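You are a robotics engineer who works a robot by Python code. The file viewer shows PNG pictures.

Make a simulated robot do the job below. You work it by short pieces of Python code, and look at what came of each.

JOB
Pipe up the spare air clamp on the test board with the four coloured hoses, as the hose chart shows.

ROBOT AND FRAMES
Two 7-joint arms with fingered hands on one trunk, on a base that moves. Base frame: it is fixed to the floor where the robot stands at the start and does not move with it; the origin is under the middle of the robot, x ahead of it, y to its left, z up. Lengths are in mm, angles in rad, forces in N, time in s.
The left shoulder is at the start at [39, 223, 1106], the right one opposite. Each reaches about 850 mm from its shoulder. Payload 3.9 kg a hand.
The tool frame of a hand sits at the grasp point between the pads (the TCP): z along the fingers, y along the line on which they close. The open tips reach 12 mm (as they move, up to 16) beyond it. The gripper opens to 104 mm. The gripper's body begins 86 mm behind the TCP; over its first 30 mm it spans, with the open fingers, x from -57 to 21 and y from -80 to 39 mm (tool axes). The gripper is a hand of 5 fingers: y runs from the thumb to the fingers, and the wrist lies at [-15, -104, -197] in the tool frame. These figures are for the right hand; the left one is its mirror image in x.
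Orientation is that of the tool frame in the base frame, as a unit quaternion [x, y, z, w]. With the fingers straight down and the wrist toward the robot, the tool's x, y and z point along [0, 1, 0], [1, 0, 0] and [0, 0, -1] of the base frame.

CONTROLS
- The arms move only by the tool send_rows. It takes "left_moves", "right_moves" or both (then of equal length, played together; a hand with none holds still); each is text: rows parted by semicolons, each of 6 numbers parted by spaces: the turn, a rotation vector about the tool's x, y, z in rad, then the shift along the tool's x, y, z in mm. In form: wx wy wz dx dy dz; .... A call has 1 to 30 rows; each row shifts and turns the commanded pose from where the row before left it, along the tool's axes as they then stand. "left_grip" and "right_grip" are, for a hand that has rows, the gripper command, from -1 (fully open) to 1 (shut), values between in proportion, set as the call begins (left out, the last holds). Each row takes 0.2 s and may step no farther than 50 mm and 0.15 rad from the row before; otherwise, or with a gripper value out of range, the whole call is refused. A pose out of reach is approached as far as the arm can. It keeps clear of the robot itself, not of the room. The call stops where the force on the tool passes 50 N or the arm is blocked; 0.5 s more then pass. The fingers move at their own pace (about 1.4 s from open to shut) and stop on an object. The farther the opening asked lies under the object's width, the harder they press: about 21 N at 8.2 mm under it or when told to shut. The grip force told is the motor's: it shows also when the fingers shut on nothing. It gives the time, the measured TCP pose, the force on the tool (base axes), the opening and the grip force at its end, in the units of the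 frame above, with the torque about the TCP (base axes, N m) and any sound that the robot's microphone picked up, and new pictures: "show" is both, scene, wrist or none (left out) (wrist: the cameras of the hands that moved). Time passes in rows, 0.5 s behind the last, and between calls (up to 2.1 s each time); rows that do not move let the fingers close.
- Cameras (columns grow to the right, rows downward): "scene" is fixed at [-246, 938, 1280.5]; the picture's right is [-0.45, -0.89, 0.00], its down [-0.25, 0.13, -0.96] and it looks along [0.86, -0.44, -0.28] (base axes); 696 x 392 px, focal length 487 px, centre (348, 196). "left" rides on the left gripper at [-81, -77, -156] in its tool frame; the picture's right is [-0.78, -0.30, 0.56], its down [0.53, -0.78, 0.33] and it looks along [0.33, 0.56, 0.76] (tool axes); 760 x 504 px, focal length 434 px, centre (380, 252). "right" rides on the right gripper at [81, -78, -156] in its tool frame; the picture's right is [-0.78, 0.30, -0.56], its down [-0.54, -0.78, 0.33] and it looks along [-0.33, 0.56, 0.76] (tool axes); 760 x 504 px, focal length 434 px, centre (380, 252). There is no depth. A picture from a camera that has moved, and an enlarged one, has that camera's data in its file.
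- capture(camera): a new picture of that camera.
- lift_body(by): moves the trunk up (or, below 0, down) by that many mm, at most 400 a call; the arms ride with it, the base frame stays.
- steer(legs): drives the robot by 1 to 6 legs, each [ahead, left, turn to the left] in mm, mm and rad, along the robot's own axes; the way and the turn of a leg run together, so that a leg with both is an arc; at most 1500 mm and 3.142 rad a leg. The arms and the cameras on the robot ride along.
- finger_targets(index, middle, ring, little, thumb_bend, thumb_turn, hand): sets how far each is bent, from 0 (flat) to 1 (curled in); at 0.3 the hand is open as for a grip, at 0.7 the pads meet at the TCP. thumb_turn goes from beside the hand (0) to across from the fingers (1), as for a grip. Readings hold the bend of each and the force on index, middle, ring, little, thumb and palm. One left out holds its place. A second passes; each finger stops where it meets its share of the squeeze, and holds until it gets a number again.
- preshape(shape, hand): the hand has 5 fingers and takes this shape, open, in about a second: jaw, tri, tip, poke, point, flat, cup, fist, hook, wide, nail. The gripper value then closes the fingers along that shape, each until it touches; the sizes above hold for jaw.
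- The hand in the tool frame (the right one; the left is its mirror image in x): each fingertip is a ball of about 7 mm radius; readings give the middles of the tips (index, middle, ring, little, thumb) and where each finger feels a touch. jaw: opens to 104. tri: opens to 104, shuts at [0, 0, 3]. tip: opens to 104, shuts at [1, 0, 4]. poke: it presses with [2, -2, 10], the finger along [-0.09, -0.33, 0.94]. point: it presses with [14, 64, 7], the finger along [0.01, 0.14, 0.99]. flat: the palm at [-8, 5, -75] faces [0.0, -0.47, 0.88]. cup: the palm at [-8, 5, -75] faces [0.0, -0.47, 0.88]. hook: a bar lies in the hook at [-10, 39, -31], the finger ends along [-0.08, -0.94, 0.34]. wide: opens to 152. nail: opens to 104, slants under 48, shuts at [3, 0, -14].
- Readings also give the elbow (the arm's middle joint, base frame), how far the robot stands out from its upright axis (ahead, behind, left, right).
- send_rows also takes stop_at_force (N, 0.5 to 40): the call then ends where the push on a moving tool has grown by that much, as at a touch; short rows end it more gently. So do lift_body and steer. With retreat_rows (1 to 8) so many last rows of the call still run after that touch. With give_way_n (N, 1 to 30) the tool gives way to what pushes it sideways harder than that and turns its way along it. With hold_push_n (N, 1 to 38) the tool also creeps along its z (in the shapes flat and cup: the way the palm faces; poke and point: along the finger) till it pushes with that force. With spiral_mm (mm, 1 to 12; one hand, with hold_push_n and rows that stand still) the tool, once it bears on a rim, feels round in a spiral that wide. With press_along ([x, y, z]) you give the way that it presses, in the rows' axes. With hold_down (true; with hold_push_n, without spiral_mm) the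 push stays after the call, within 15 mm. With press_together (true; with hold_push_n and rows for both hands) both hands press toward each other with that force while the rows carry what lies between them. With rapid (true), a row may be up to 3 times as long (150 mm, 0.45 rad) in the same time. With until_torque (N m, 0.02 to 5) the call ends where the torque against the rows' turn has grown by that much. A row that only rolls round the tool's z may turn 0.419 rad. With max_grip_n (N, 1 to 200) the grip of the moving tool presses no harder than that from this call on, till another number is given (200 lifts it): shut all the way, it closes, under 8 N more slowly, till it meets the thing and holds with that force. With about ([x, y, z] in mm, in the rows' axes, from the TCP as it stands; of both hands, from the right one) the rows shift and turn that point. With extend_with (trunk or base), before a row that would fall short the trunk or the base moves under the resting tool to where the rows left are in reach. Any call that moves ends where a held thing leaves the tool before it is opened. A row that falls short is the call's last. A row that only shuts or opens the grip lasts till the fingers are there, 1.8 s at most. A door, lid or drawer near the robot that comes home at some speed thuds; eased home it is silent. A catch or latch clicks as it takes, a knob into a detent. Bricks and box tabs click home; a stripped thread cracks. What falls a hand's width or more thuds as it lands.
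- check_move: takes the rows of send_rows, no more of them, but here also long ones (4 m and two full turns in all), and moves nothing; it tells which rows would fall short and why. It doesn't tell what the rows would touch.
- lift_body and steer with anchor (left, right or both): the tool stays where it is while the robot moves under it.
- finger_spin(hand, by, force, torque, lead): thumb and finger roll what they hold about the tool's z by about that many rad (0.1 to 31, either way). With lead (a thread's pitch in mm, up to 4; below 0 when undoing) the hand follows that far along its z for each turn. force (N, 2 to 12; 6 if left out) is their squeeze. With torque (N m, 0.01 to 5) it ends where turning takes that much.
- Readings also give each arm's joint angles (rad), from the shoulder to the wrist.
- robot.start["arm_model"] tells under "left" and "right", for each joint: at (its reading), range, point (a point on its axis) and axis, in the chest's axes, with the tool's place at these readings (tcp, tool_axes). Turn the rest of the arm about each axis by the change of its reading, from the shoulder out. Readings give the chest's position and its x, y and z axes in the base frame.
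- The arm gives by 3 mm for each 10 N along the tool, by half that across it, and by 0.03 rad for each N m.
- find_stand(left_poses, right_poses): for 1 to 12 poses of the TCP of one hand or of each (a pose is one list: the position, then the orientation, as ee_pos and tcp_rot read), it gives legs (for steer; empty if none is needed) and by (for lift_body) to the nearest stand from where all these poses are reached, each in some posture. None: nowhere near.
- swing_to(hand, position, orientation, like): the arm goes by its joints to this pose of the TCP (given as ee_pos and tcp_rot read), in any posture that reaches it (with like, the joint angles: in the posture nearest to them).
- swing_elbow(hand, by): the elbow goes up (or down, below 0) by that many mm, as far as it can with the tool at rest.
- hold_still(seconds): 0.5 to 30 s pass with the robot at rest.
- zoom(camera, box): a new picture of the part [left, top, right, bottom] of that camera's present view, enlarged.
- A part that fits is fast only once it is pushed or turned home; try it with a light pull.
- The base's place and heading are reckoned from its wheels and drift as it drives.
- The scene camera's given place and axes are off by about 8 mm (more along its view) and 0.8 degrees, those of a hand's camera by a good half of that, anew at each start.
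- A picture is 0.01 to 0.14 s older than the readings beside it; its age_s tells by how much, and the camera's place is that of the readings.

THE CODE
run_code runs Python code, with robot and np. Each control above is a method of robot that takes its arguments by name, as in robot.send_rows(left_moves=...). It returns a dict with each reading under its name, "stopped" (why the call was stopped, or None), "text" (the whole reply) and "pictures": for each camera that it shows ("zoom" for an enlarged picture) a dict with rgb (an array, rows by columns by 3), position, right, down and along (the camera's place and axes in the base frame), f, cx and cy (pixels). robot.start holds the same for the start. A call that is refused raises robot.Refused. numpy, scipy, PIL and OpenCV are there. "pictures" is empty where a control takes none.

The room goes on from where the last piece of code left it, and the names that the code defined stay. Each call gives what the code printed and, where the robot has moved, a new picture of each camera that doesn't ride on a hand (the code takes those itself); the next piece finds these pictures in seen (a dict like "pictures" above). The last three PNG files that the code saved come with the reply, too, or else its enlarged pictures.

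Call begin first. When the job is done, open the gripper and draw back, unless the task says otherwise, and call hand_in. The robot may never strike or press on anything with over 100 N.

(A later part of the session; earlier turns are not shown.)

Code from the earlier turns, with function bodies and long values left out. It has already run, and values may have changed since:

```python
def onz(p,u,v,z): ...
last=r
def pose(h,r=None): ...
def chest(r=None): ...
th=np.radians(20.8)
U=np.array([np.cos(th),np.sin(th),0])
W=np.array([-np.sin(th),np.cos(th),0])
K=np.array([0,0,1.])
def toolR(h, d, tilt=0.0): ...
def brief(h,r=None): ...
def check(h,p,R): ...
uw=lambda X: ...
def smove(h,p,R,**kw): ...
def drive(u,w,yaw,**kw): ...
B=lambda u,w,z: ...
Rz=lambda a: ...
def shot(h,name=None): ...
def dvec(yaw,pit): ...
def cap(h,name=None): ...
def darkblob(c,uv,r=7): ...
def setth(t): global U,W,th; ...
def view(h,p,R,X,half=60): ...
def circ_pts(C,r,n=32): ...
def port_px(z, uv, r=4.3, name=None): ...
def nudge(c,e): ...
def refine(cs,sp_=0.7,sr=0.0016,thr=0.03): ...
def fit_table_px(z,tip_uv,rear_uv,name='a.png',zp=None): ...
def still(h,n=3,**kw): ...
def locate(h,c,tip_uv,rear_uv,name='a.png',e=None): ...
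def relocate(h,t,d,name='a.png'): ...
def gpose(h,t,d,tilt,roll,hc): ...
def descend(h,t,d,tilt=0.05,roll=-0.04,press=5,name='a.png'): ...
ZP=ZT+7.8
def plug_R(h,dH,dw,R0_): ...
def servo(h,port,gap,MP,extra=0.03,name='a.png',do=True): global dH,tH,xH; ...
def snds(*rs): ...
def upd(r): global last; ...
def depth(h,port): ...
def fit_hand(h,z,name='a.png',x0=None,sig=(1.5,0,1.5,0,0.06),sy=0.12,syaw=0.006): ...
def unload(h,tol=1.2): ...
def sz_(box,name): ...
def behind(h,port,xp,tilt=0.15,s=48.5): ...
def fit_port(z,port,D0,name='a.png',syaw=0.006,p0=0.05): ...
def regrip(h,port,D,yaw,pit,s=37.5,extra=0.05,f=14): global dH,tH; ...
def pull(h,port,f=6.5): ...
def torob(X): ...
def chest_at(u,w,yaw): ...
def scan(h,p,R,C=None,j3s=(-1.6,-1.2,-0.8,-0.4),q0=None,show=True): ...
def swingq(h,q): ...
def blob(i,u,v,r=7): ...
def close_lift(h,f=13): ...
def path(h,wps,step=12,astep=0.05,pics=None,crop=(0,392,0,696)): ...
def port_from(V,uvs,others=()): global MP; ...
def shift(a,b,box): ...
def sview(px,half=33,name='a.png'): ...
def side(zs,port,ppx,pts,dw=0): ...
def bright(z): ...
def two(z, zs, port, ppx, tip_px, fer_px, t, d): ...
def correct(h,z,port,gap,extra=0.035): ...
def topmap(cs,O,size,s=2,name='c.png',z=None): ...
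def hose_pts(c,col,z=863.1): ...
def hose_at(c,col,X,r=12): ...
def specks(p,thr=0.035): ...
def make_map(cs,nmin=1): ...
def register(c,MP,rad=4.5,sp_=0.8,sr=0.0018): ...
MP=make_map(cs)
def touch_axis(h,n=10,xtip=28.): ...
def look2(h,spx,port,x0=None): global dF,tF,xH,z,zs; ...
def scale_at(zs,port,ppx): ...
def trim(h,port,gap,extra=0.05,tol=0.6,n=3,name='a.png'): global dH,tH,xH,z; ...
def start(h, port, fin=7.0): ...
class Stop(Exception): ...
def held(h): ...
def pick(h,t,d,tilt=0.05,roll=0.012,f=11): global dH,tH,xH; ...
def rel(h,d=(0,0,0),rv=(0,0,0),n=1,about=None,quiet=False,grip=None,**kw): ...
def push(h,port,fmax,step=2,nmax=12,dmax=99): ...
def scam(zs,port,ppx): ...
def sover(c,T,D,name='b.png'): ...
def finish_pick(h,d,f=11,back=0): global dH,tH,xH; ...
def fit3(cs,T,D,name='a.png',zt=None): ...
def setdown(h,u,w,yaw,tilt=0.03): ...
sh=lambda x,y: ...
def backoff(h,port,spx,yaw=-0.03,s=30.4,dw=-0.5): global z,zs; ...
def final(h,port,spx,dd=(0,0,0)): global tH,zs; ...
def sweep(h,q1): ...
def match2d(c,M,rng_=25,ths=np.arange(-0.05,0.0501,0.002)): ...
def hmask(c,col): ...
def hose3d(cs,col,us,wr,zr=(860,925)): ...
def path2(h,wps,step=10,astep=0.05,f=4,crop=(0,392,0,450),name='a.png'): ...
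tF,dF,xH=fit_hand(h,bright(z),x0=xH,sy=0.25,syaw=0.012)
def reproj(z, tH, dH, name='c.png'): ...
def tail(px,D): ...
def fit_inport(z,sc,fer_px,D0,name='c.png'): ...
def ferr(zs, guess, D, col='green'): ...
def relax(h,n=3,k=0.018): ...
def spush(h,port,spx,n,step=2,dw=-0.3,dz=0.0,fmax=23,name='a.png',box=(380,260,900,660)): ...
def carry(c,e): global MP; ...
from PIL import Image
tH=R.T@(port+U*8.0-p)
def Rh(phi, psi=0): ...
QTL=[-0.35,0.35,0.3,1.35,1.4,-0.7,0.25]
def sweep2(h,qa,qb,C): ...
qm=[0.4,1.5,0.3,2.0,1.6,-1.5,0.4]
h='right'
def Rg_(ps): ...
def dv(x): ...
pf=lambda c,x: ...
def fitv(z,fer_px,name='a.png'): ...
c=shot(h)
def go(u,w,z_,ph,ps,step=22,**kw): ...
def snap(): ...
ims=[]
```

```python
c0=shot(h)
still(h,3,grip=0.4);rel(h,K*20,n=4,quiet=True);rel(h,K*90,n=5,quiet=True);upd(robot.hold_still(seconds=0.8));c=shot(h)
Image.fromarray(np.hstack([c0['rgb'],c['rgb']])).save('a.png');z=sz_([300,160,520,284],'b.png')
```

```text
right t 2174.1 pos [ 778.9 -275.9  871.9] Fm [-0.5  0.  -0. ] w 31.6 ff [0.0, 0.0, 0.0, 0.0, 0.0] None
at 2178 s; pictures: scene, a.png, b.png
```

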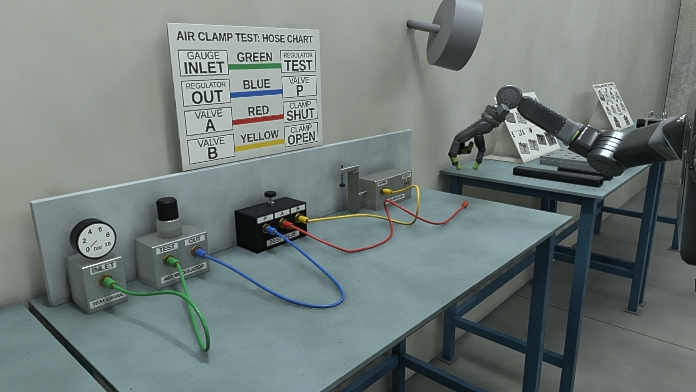

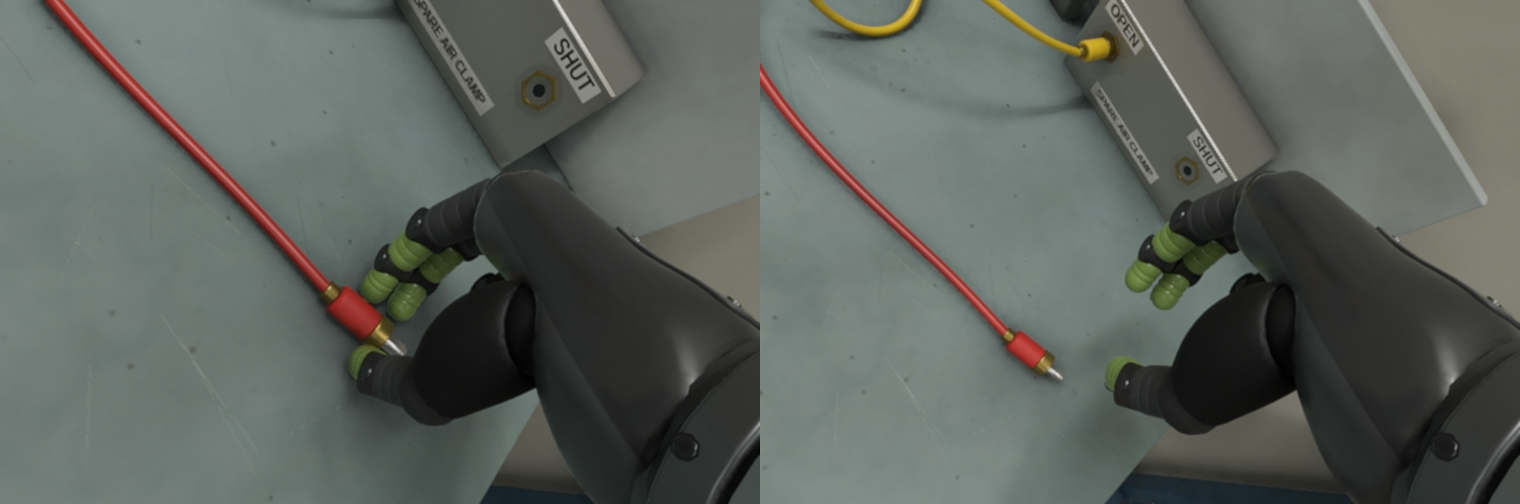

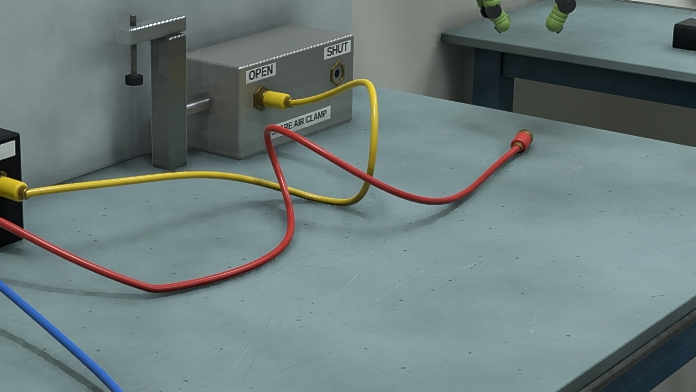

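```python
smove(h,B(700,-300,1060),Rh(1.57,0.2),step=25,astep=0.08,quiet=True,grip=0.5)
drive(-30,-100,-0.35);print(uw(pose('right')[0]),uw(pose('left')[0]))
C=chest()
qa=last['right_joint angles'];print(qa)
sweep2('right',qa,qm,C);print();sweep2('right',qm,QTL,C)
```

```text
base [-29. -96.   0.] -0.367 None [558.0, 385.0, 507.0, 578.0]
[ 289.958 -653.022 1059.3  ] [381.318 124.665 570.2  ]
[0.995, 1.033, -0.325, 1.761, 1.077, -1.677, 0.326]
   [ 289. -653. 1061.] elbow [ -47. -627. 1065.] wrist [ 186. -631. 1259.]
   [ 259. -658. 1067.] elbow [ -83. -631. 1068.] wrist [ 150. -644. 1261.]
   [ 232. -658. 1078.] elbow [-116. -632. 1078.] wrist [ 118. -648. 1270.]
   [ 210. -651. 1094.] elbow [-144. -632. 1094.] wrist [  91. -644. 1284.]
   [ 193. -637. 1113.] elbow [-168. -630. 1116.] wrist [  72. -633. 1301.]
   [ 182. -615. 1132.] elbow [-184. -628. 1142.] wrist [  61. -614. 1320.]

   [ 182. -615. 1132.] elbow [-184. -628. 1142.] wrist [  61. -614. 1320.]
   [ 226. -632. 1054.] elbow [-167. -620. 1066.] wrist [  86. -675. 1223.]
   [ 248. -643.  953.] elbow [-166. -589.  992.] wrist [  91. -709. 1098.]
   [ 241. -639.  829.] elbow [-179. -537.  930.] wrist [  71. -706.  959.]
   [ 198. -606.  694.] elbow [-201. -467.  885.] wrist [  24. -661.  822.]
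   [ 122. -534.  565.] elbow [-226. -386.  864.] wrist [ -46. -573.  707.]
at 2182 s; pictures: scene
```

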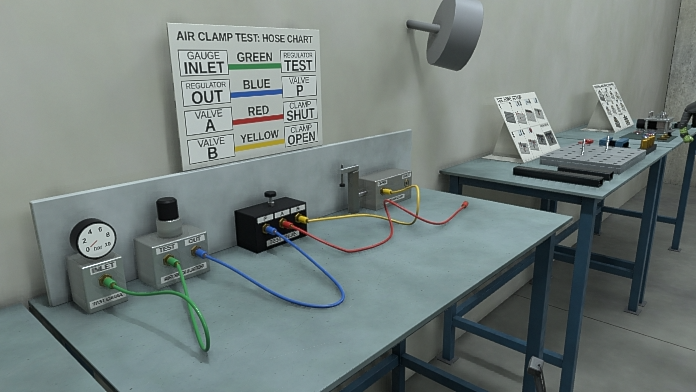

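```python
swingq('right',[0.3,1.2,0.1,1.9,1.4,-1.4,0.35]);swingq('right',QTL)
drive(-30,-100,0.2)
h='left';qw=[1.68,1.45,-1.4,2.05,1.0,-1.75,1.8]
C=chest();sweep2('left',last['left_joint angles'],qm,C);print();sweep2('left',qm,qw,C)
```

```text
right t 2184.2 pos [422.3, -504.1, 974.9] F [-0.1, -0.3, 0.4] w 26.2 g 0.1 ff [0.0, 0.0, 0.1, 0.0, 0.0, 0.1] q [0.293, 1.197, 0.115, 1.901, 1.405, -1.407, 0.349] stop: None
[ 224. -618.  975.]
right t 2186.4 pos [298.1, -461.3, 564.3] F [0.6, -0.1, -0.4] w 26.2 g 0.1 ff [0.0, 0.0, 0.0, 0.0, 0.0, 0.1] q [-0.342, 0.351, 0.305, 1.335, 1.41, -0.71, 0.236] stop: None
[ 122. -536.  564.]
base [-31. -98.   0.] 0.214 None [339.0, 386.0, 507.0, 511.0]
   [192. 309. 572.] elbow [-178.  211.  863.] wrist [ 30. 373. 714.]
   [276. 367. 701.] elbow [-141.  289.  885.] wrist [111. 448. 828.]
   [321. 393. 835.] elbow [-109.  355.  930.] wrist [163. 484. 964.]
   [329. 395. 957.] elbow [-89. 405. 993.] wrist [ 183.  483. 1102.]
   [ 305.  387. 1057.] elbow [ -85.  436. 1068.] wrist [ 173.  450. 1226.]
   [ 259.  378. 1134.] elbow [-101.  446. 1145.] wrist [ 139.  394. 1322.]

   [ 259.  378. 1134.] elbow [-101.  446. 1145.] wrist [ 139.  394. 1322.]
   [ 265.  387. 1104.] elbow [ -93.  447. 1143.] wrist [ 159.  388. 1301.]
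   [ 272.  397. 1078.] elbow [ -84.  448. 1144.] wrist [ 178.  380. 1281.]
   [ 277.  410. 1057.] elbow [ -76.  449. 1148.] wrist [ 194.  370. 1261.]
   [ 280.  429. 1041.] elbow [ -70.  449. 1154.] wrist [ 206.  361. 1241.]
   [ 279.  452. 1032.] elbow [ -66.  449. 1161.] wrist [ 215.  353. 1223.]
at 2189 s; pictures: scene
```

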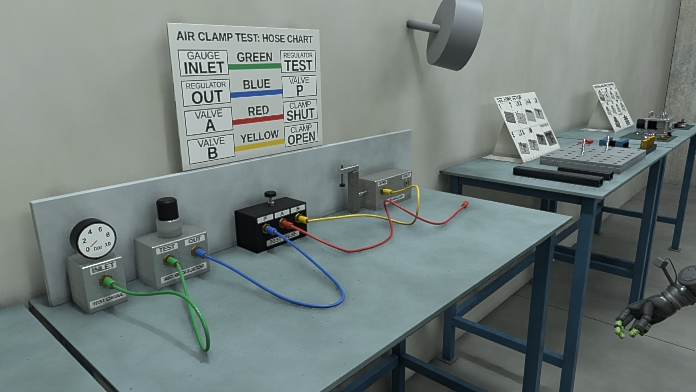

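```python
swingq('left',qm);swingq('left',qw)
rel(h,K*45,n=3)
drive(-30,-100,-0.55);drive(150,-570,-0.55);print(uw(pose('left')[0]),uw(pose('right')[0]))
upd(robot.hold_still(seconds=0.5));c=shot(h);cr=shot('right');Image.fromarray(np.hstack([c['rgb'],cr['rgb']])).save('a.png')
```

```text
left t 2192.3 pos [113.8, 443.7, 1133.6] F [-0.7, 0.8, 0.5] w 25.7 g 0.1 ff [0.0, 0.0, 0.0, 0.0, 0.0, 0.0] q [0.4, 1.522, 0.293, 2.005, 1.614, -1.485, 0.414] stop: None
[ 259.  378. 1134.]
left t 2195.6 pos [106.9, 521.3, 1032.2] F [0.3, -0.5, -0.5] w 25.7 g 0.1 ff [0.1, 0.0, 0.0, 0.1, 0.1, 0.0] q [1.536, 1.44, -1.251, 2.053, 0.983, -1.768, 1.794] stop: None
[ 279.  453. 1032.]
left t 2196.8 pos [ 280.   453.  1074.4] F [-0.2 -0.8  0.3] w 25.7 ff [0.1, 0.0, 0.0, 0.1, 0.0] 
base [-29. -98.   0.] -0.557 None [449.0, 384.0, 613.0, 510.0]
base [ 146. -573.    0.] -0.557 None [450.0, 383.0, 612.0, 510.0]
[ 753.877 -395.307 1075.8  ] [  209.093 -1031.957   563.8  ]
at 2203 s; pictures: scene, a.png
```

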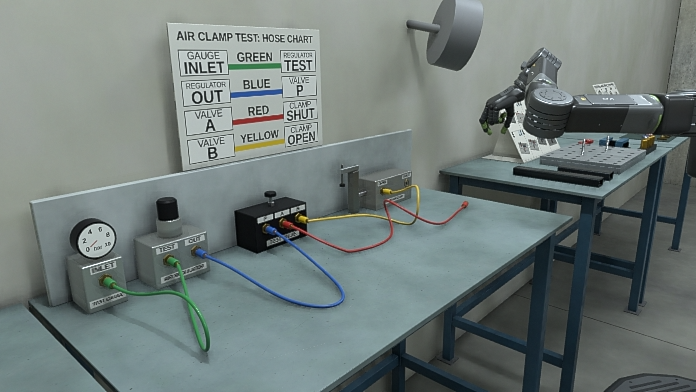

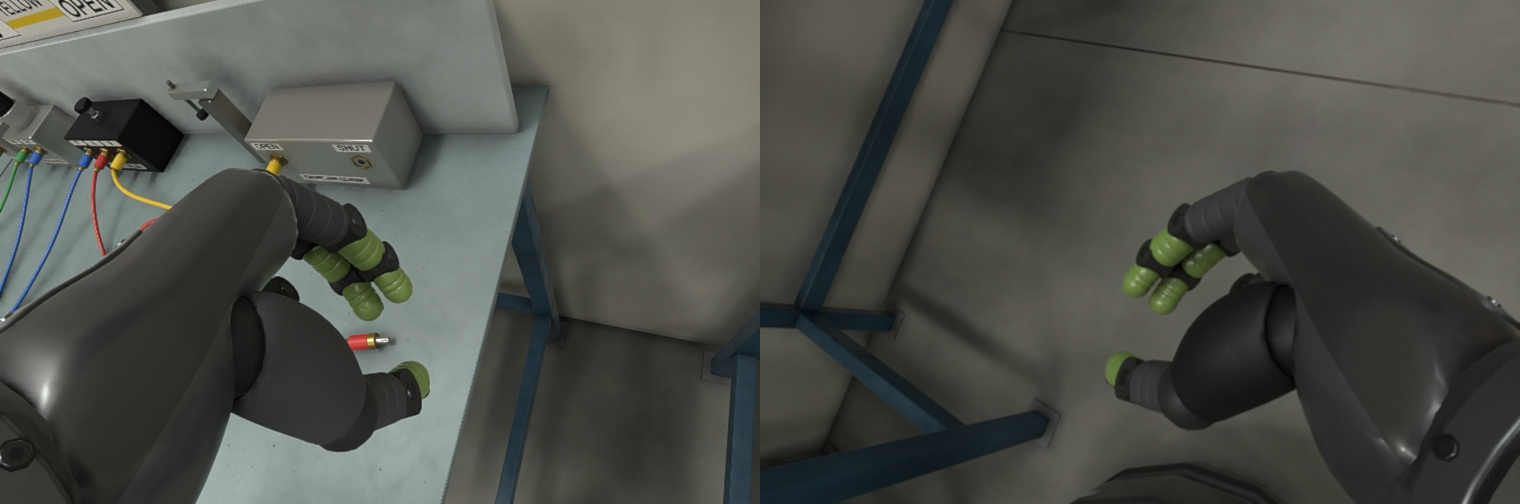

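```python
print('SHUT',uw(onz(c,362,162,914.9)),'leg',uw(onz(cr,285,421,0)),'far leg',uw(onz(cr,135,322,0)),'plug',uw(onz(c,390,340,ZP)))
print('A',uw(onz(c,104,155,914.9)))
```

```text
SHUT [ 952.01  -216.034  914.9  ] leg [ 548.697 -703.765    0.   ] far leg [1041.362 -697.113    0.   ] plug [ 784.103 -293.098  868.1  ]
A [940.055 286.304 914.9  ]
at 2203 s; pictures: none, as the robot has not moved
```

```python
drive(196,-573,-0.557)
print(last['chest position'])
upd(robot.lift_body(by=float(1095-last['chest position'][2])));print(last['chest position'],uw(pose(h)[0]))
FACE=952;w=-216;X=B(FACE,w,914.9)
smove(h,B(FACE-100,w-40,985),toolR(h,dvec(-1.0,0),0.1),step=18,astep=0.07,quiet=True)
upd(robot.hold_still(seconds=0.8));c=shot(h);Image.fromarray(c['rgb']).save('a.png');brief(h)
```

```text
base [ 193. -576.    0.] -0.565 None [449.0, 384.0, 613.0, 510.0]
[364.5, -465.5, 1158.3]
[383.3, -469.9, 1093.0] [ 803.439 -394.547 1012.4  ]
left t 2209.2 pos [888.0, 52.1, 984.1] F [0.3, -0.3, 0.2] w 25.7 g 0.2 ff [0.0, 0.0, 0.0, 0.0, 0.0, 0.1] q [0.972, 1.777, -0.695, 1.799, 1.168, -1.398, 1.271] stop: None
at 2209 s; pictures: scene, a.png
```

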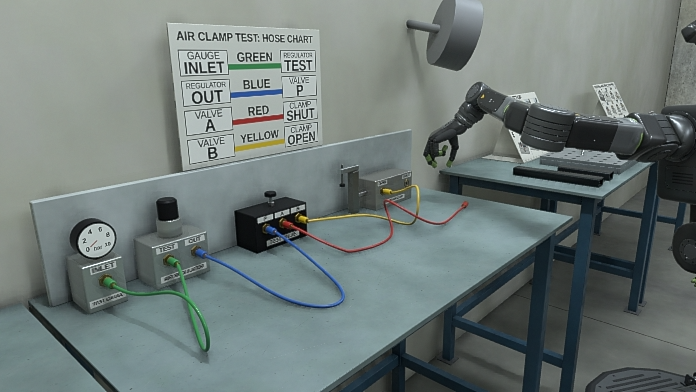

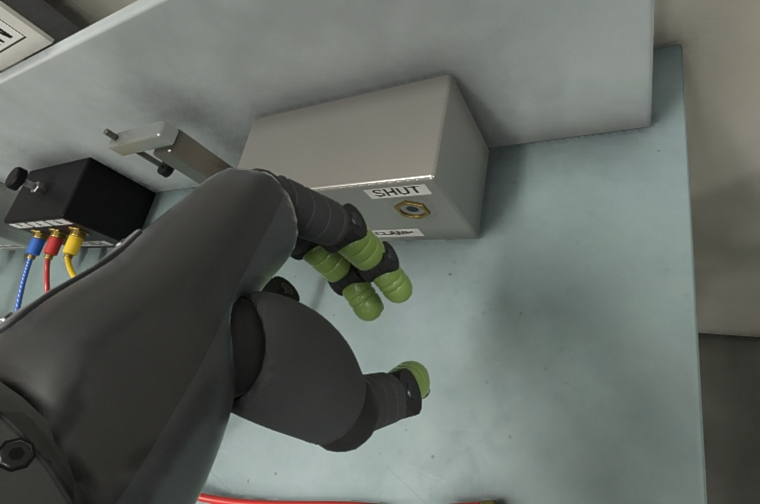

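```python
print(uw(onz(c,412,209,914.9)))
X=onz(c,412,209,914.9);FACE=X@U;w=X@W;MPold=MP.copy()
v1=view(h,B(FACE-88,w-2,945),toolR(h,dvec(-1.1,0),0.1),X,50);brief(h)
v2=view(h,B(FACE-78,w+55,968),toolR(h,dvec(-1.0,0),0.25),X,50);brief(h)
Image.fromarray(np.vstack([np.hstack([v[0]['rgb'],v[1]['rgb']]) for v in (v1,v2)])).save('a.png')
```

```text
[ 951.172 -213.638  914.9  ]
left t 2211.2 pos [883.7, 93.8, 945.6] F [0.0, 0.1, 0.0] w 25.7 g 0.1 ff [0.0, 0.1, 0.0, 0.0, 0.1, 0.1] q [0.962, 1.861, -0.881, 1.723, 1.23, -1.105, 1.138] stop: None
left t 2213.5 pos [876.1, 150.2, 967.6] F [-0.1, 0.4, 0.3] w 25.7 g 0.0 ff [0.1, 0.1, 0.0, 0.0, 0.1, 0.1] q [1.021, 1.932, -0.96, 1.574, 1.398, -0.97, 1.047] stop: None
at 2214 s; pictures: scene, a.png
```

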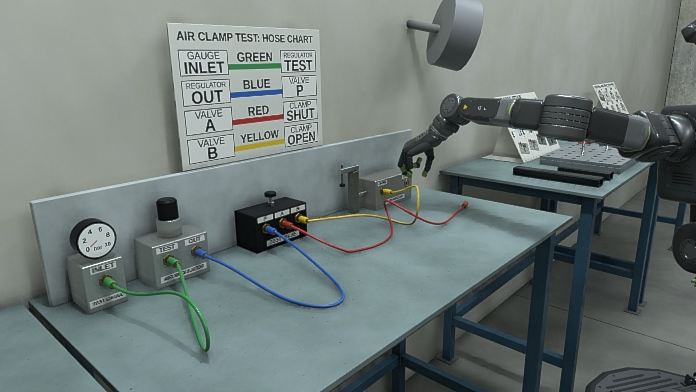

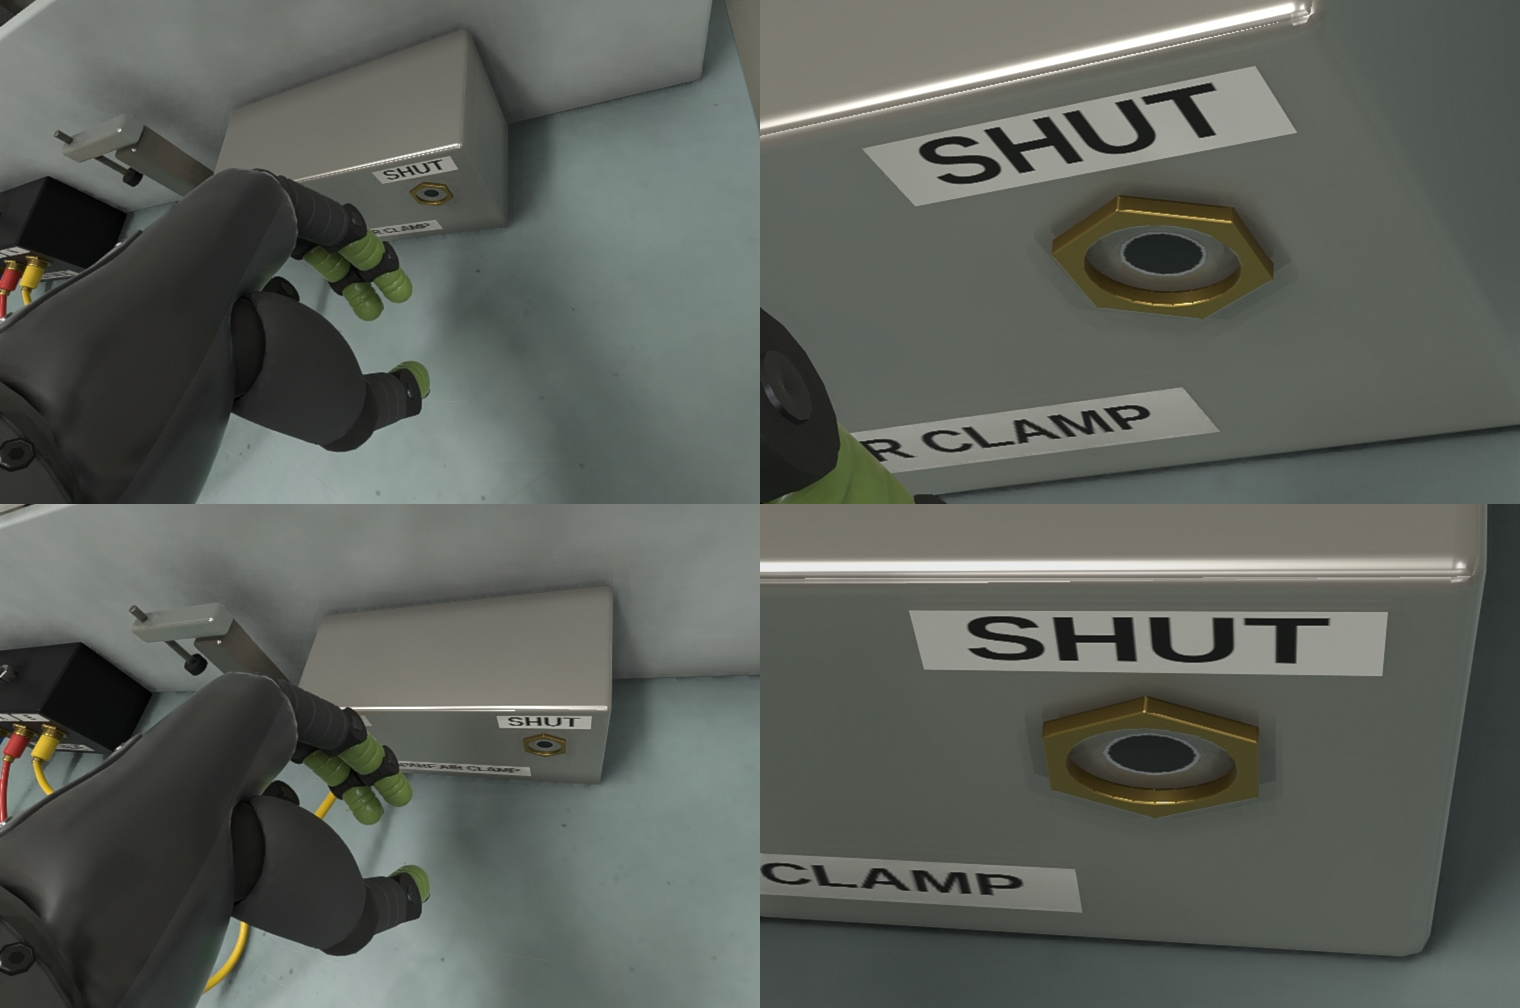

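```python
for v in (v1,v2): print(match2d(v[0],MPold))
def edge_dir(c,p0,p1,zz,n=25,r=4):
    g=c['rgb'].astype('f4').mean(2);P=[]
    for s in np.linspace(0,1,n):
        x,y=np.array(p0)*(1-s)+np.array(p1)*s;ys=np.arange(int(y)-r,int(y)+r+1);col=g[ys,int(x)-1:int(x)+2].mean(1);wt=np.maximum(col-np.median(col)-10,0)
        if wt.sum()>0:P.append(uw(onz(c,int(x)+.5,(wt*ys).sum()/wt.sum()+.5,zz)))
    P=np.array(P);k=np.polyfit(P[:,1],P[:,0],1);return -k[0],P[:,1].min(),P[:,1].max()
print(edge_dir(v2[0],(365,204),(598,204),950),edge_dir(v1[0],(315,179),(452,147),950))
```

```text
((np.int64(5), np.float64(-0.01399999999999997), array([ 2.096, -7.046]), 35), array([918.897,  90.921]))
((np.int64(7), np.float64(-0.017999999999999974), array([ 1.685, -9.362]), 29), array([930.733, 111.535]))
(np.float64(0.01189458719444417), np.float64(-238.5266044509341), np.float64(-119.73284742413276)) (np.float64(0.015463828947229254), np.float64(-240.97389960320447), np.float64(-160.61465700427993))
at 2214 s; pictures: none, as the robot has not moved
```

```python
setth(th+0.014);FACE=X@U;w=X@W;print(th,FACE,w)
smove(h,B(FACE-80,w-5,965),toolR(h,dvec(-0.6,0),0.1),step=12,astep=0.06,quiet=True)
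upd(robot.swing_elbow(hand=h,by=35));brief(h)
oth=[]
for du,yw in ((72,-0.4),(47,-0.08),(30,-0.05)):
    r=smove(h,B(FACE-du,w,924),toolR(h,dvec(yw,0),0.08),step=10,astep=0.06,quiet=True)
    if r is None:break
    upd(robot.hold_still(seconds=0.8));oth.append(shot(h));brief(h)
smove(h,B(FACE-90,w-30,940),toolR(h,dvec(-0.5,0),0.08),step=12,astep=0.06,quiet=True)
port,_=port_from([v1,v2],[(403,253),(392,249)],oth);portS=port.copy()
Image.fromarray(np.hstack([oth[1]['rgb'],oth[-1]['rgb']])).save('a.png')
spx=(412,182);zs=sview(spx,name='b.png')
```

```text
0.36380823204371254 948.0880066650126 -226.93290119713328
left t 2216.7 pos [895.1, 92.9, 965.3] F [0.7, 0.0, -0.7] w 25.7 g 0.1 ff [0.0, 0.0, 0.0, 0.0, 0.0, 0.0] q [0.489, 1.703, -0.286, 1.66, 1.056, -1.567, 1.599] stop: None
left t 2218.9 pos [898.3, 98.3, 924.7] F [-0.3, -0.4, 0.3] w 25.7 g 0.1 ff [0.0, 0.1, 0.1, 0.1, 0.0, 0.0] q [0.539, 1.428, -0.201, 1.583, 0.764, -1.817, 1.648] stop: None
left t 2221.4 pos [923.8, 108.0, 922.8] F [-0.1, 0.0, 0.0] w 25.7 g 0.1 ff [0.0, 0.0, 0.0, 0.0, 0.0, 0.0] q [1.011, 1.225, -0.508, 1.312, 0.546, -2.012, 1.738] stop: None
left t 2223.2 pos [937.7, 114.6, 923.9] F [0.7, -0.5, -1.0] w 25.7 g 0.1 ff [0.0, 0.0, 0.2, 0.0, 0.0, 0.0] q [1.098, 1.164, -0.545, 1.201, 0.468, -2.0, 1.689] stop: None
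matches [(1, 0, 12), (2, 0, 7), (2, 1, 8), (3, 0, 8), (3, 1, 7), (3, 2, 19), (4, 0, 7), (4, 1, 6), (4, 2, 15), (4, 3, 21)] med 0.09
port [ 948.137 -226.92   914.735] r 4.29 med 0.2
port [ 948.131 -226.816  914.703] r 4.29 med 0.2
tri [ 948.27  -226.806  914.489] [0.0, 0.0]
port [ 948.028 -226.913  914.9  ]
at 2225 s; pictures: scene, a.png, b.png
```

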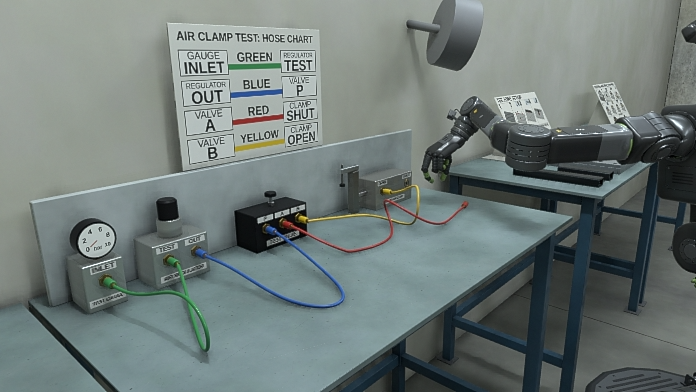

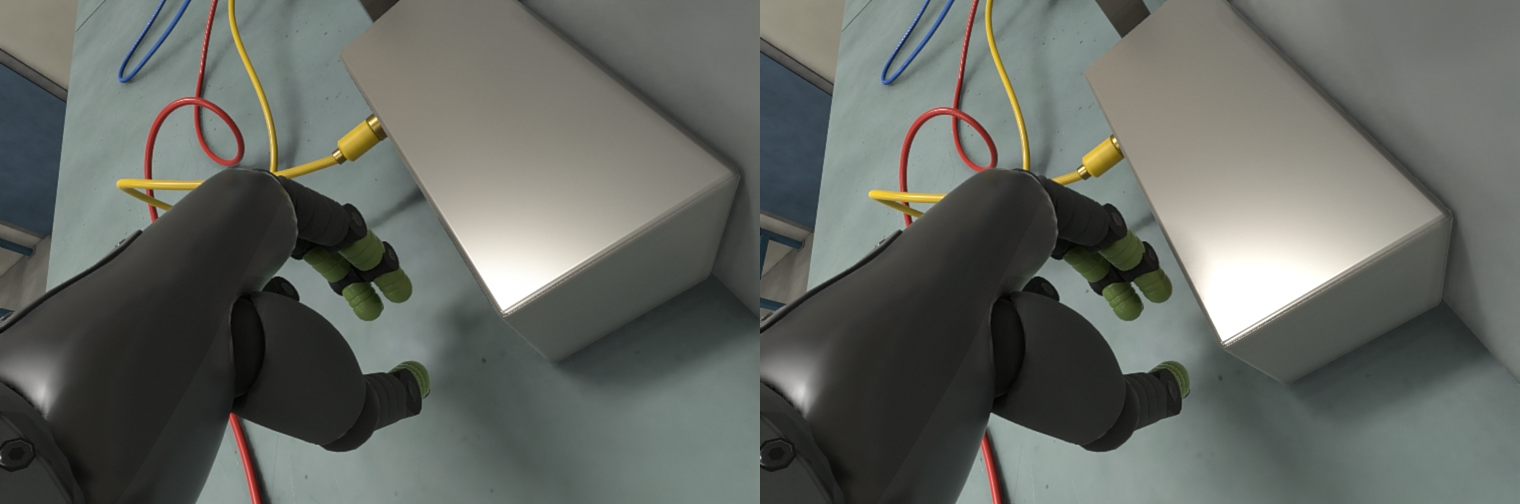

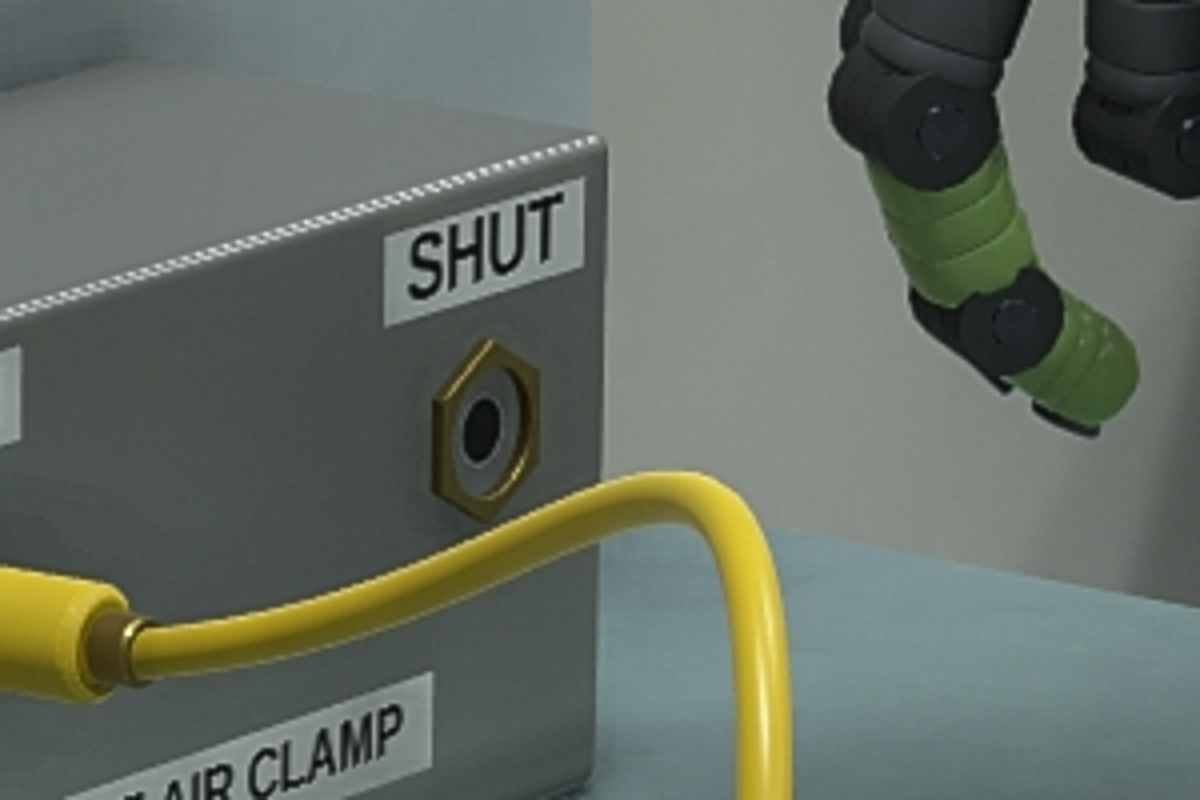

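```python
PPX=(482,430);brief(h)
smove(h,B(865,-260,950),toolR(h,dvec(-0.35,0),0.08),step=12,astep=0.06,quiet=True);brief(h)
upd(robot.swing_elbow(hand=h,by=60));brief(h)
r=smove(h,B(790,-285,945),toolR(h,dvec(-1.0,0),0.05),step=15,astep=0.06,quiet=True);brief(h)
upd(robot.hold_still(seconds=0.8));c=shot(h);Image.fromarray(c['rgb']).save('a.png')
```

```text
left t 2225.1 pos [892.5, 66.6, 939.6] F [-0.8, -0.7, -0.4] w 25.7 g 0.1 ff [0.1, 0.1, 0.1, 0.0, 0.0, 0.1] q [0.714, 1.531, -0.421, 1.707, 0.895, -1.789, 1.702] stop: None
left t 2226.4 pos [901.0, 64.2, 951.0] F [-0.1, 0.8, 0.2] w 25.7 g 0.1 ff [0.0, 0.0, 0.0, 0.1, 0.0, 0.0] q [0.857, 1.368, -0.408, 1.623, 0.733, -1.995, 1.689] stop: None
left t 2229.1 pos [902.0, 63.7, 952.0] F [0.4, 0.2, 1.5] w 25.7 g 0.1 ff [0.0, 0.1, 0.1, 0.0, 0.1, 0.0] q [1.857, 1.473, -1.588, 1.621, 0.942, -1.848, 1.829] stop: None
left t 2231.8 pos [839.2, 15.1, 944.9] F [-0.6, -0.1, 0.3] w 25.7 g 0.1 ff [0.1, 0.0, 0.0, 0.0, 0.0, 0.0] q [1.847, 1.784, -1.517, 2.058, 1.011, -1.609, 1.354] stop: None
at 2233 s; pictures: scene, a.png
```

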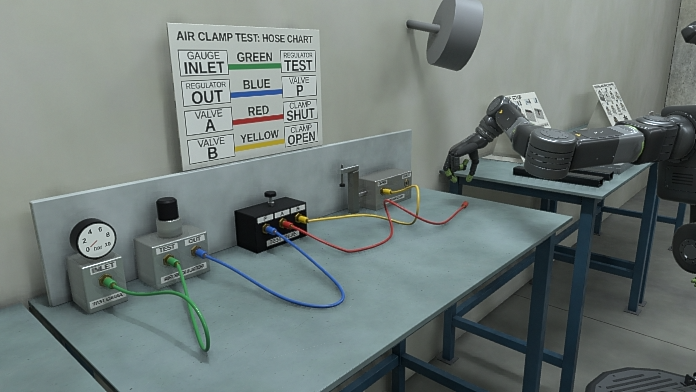

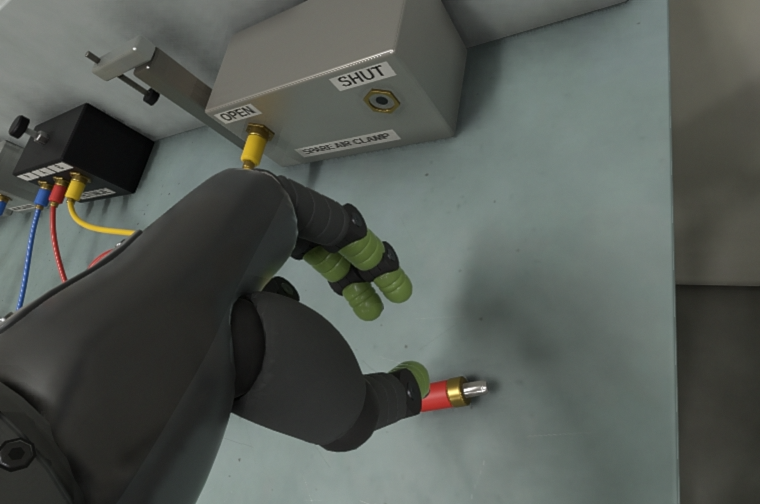

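```python
t0=onz(c,487,386,ZP);b0=onz(c,425,397,ZP);d0=(t0-b0)/np.linalg.norm(t0-b0);print(uw(t0),np.arctan2(d0@W,d0@U))
r=smove(h,t0-d0*40+K*50,toolR(h,d0,0.05),step=10,astep=0.06,quiet=True);brief(h)
upd(robot.hold_still(seconds=0.8));t,d,z=relocate(h,t0,d0)
pg,Rg=gpose(h,t,d,0.05,0.012,8.5);print(check(h,pg,Rg)[:200])
_=scan(h,pg,Rg,q0=last['left_joint angles'],j3s=(-2.0,-1.6))
```

```text
[ 778.906 -302.054  868.1  ] -1.2579526955886045
left t 2234.0 pos [809.6, 25.3, 917.4] F [-0.5, -0.9, -0.1] w 25.7 g 0.0 ff [0.0, 0.0, 0.0, 0.1, 0.0, 0.0] q [1.868, 1.977, -1.6, 2.121, 1.045, -1.347, 1.07] stop: None
plug [ 780.044 -301.741   -1.252    0.023    0.005] score 0.84 med 0.25
every row is in reach
left fingertips at the last pose, as now bent (base frame): [[840.0, 25.0, 868.0], [829.0, 39.0, 868.0], [797.0, 37.0, 926.0], [789.0, 45.0, 931.0], [803.0, 6.0, 869.0]]
0 [ 2.23  2.   -2.    2.1   0.9  -1.37  1.06] margin 0.41 elbow [ 428. -101. 1022.]
1 [ 1.63  1.94 -1.6   2.1   0.98 -1.17  1.21] margin 0.41 elbow [ 430.  -94. 1096.]
at 2235 s; pictures: scene, a.png
```

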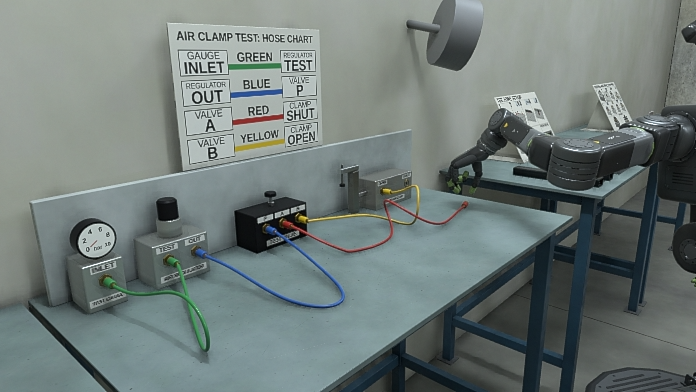

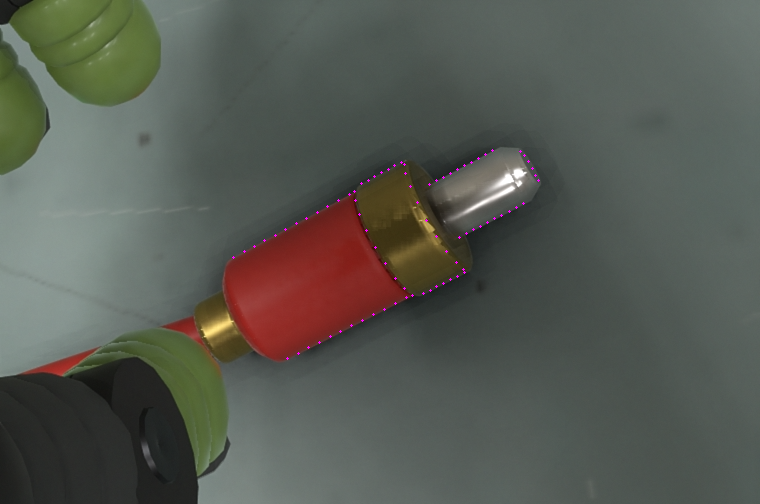

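```python
z=pick(h,t,d);brief(h)
```

```text
plug [ 778.701 -303.805   -1.257    0.051    0.008] score 0.83 med 0.24
correct [-0.354 -1.586 -7.261] [-0.004 -0.005 -0.01 ]
left t 2238.6 pos [ 771.5 -274.2  874.6] F [-0.9  0.   0. ] w 25.7 ff [0.0, 0.0, 0.0, 0.1, 0.1] 
  NEW stopped in row 10 (left hand) the force on the tool changed by as much as was asked; the commanded pose now lies on the row's line, as far along as the tool got
left t 2241.2 pos [ 769.4 -274.5  872.4] F [1.6 1.2 1.3] w 25.6 ff [0.1, 2.2, 0.0, 0.1, 0.0] stopped in row 10 (left hand): the force on the tool changed by as much as was asked; the commanded pose now lies on the row's line, as far along as the tool got
[None, [13.2, 17.6, 12.9], None, None, None] [[-8.2, 20.2, 4.2], [8.9, 19.9, 3.4], [25.6, -6.6, -54.6], [36.3, -8.0, -61.2], [0.0, -21.6, 3.2]]
left t 2241.9 pos [ 769.3 -274.6  872.5] Fm [0.6 0.6 2.1] w 25.6 ff [0.1, 2.4, 0.0, 0.0, 0.0] [None, [12.5, 17.4, 11.9], None, None, None] 
  press 3.13 [0.0, 3.6, 0.0, 0.0, 0.0, 0.0]
  press 5.78 [0.1, 6.2, 0.0, 0.1, 0.1, 0.0]
left t 2246.8 pos [ 772.  -277.1  872. ] Fm [0.9 0.4 5. ] w 11.2 ff [5.7, 4.8, 0.1, 0.0, 6.8] [[-6.7, 8.9, 6.9], [11.0, 7.9, 7.4], None, None, [-0.1, -9.0, 4.1]] 
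left t 2247.5 pos [ 771.9 -276.9  871.8] Fm [ 0.7 -0.2  4.5] w 11.2 ff [7.8, 4.6, 0.0, 0.0, 11.9] [[-7.3, 9.8, 5.5], [9.3, 6.8, 3.3], None, None, [-0.8, -10.4, 5.6]] 
left t 2249.6 pos [ 770.2 -276.5  878.3] Fm [ 0.1 -0.1 -0.3] w 10.8 ff [5.6, 4.4, 0.1, 0.1, 9.8] [[-7.6, 6.8, 3.8], [9.6, 7.4, 3.1], None, None, [-0.1, -8.6, 2.7]] 
[[-9.5, 11.8, 3.6], [8.1, 12.4, 4.0], [24.6, -3.4, -65.7], [36.8, -6.1, -70.9], [-0.1, -13.5, 3.2]]
touch [[-8.9, 6.9, 3.9], [8.9, 7.3, 2.8], [0.1, -7.9, 3.2]] y -0.45 yaw -0.036 pen 0.05 z 3.3
in hand [ 2.079 -0.212  3.602 -0.01  -0.028] score 0.71 med 0.03 tip [-28.907  -0.524   2.734]
in hand [ 2.04   0.041  4.077 -0.02  -0.047] score 0.69 med 0.06 tip [-28.92   -0.59    2.628]
left t 2252.2 pos [818.2, 15.7, 878.2] F [-0.2, 0.3, -0.2] w 10.2 g 11.6 ff [5.9, 4.7, 0.0, 0.1, 10.7, 0.0] q [1.829, 1.951, -1.702, 2.117, 0.976, -1.257, 1.159] stop: None
at 2252 s; pictures: scene, a.png
```

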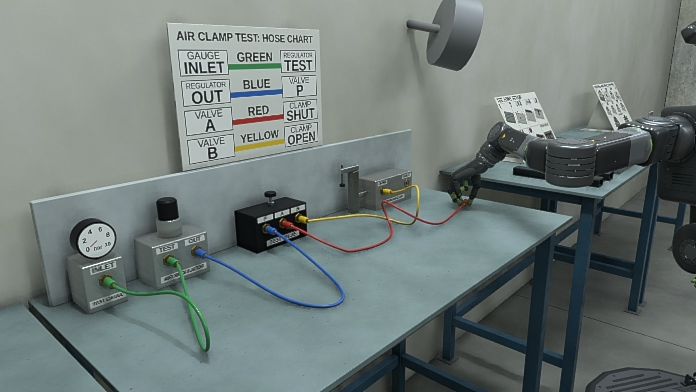

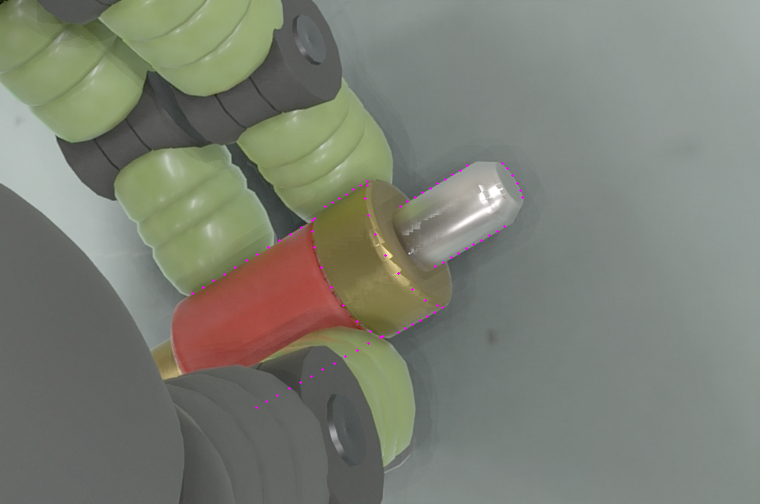

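```python
smove(h,B(835,-270,900),toolR(h,dvec(-0.6,0),0.06),step=14,astep=0.06,quiet=True);held(h);brief(h)
smove(h,B(885,-245,922),toolR(h,dvec(0.0,0),0.06),step=12,astep=0.06,quiet=True);held(h);brief(h)
R=toolR(h,dvec(0.58,0),0.06)
r=smove(h,port-U*17+K*12-R@tH,R,step=8,astep=0.06,quiet=True);held(h);brief(h)
look2(h,spx,port)
sc=scam(zs,port,PPX);sover(sc,z['tp']+z['tR']@tF,z['tR']@dF,'c.png')
```

```text
left t 2254.8 pos [877.9, 45.6, 900.4] F [-0.3, 0.3, -0.3] w 10.1 g 10.5 ff [5.3, 5.3, 0.0, 0.0, 10.7, 0.1] q [1.805, 1.613, -1.646, 1.834, 0.93, -1.669, 1.74] stop: None
left t 2258.1 pos [913.8, 85.7, 920.9] F [0.1, 0.5, -0.6] w 10.1 g 11.1 ff [4.9, 5.7, 0.0, 0.0, 10.4, 0.0] q [1.794, 1.335, -1.614, 1.349, 0.988, -1.925, 2.046] stop: None
left t 2260.9 pos [931.8, 96.3, 929.7] F [-0.5, 0.6, -0.2] w 10.1 g 11.0 ff [4.8, 5.8, 0.1, 0.1, 10.5, 0.0] q [1.955, 1.038, -1.932, 0.775, 1.264, -2.012, 2.349] stop: None
reg 10 of 65 [ 1.2 -1.8  0.   1.  -0.2  1.4] med 0.14
in hand [ 2.488  0.222  4.328 -0.035 -0.038] score 0.66 med 0.23 tip [-28.471  -0.852   3.148]
one-view tip [-17.349  -1.545  12.391] dir [0.85  0.518 0.099] tilt 0.048
ferrule px [968. 410.] tip px [603. 357.]
at 2262 s; pictures: scene, b.png, a.png, c.png
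```

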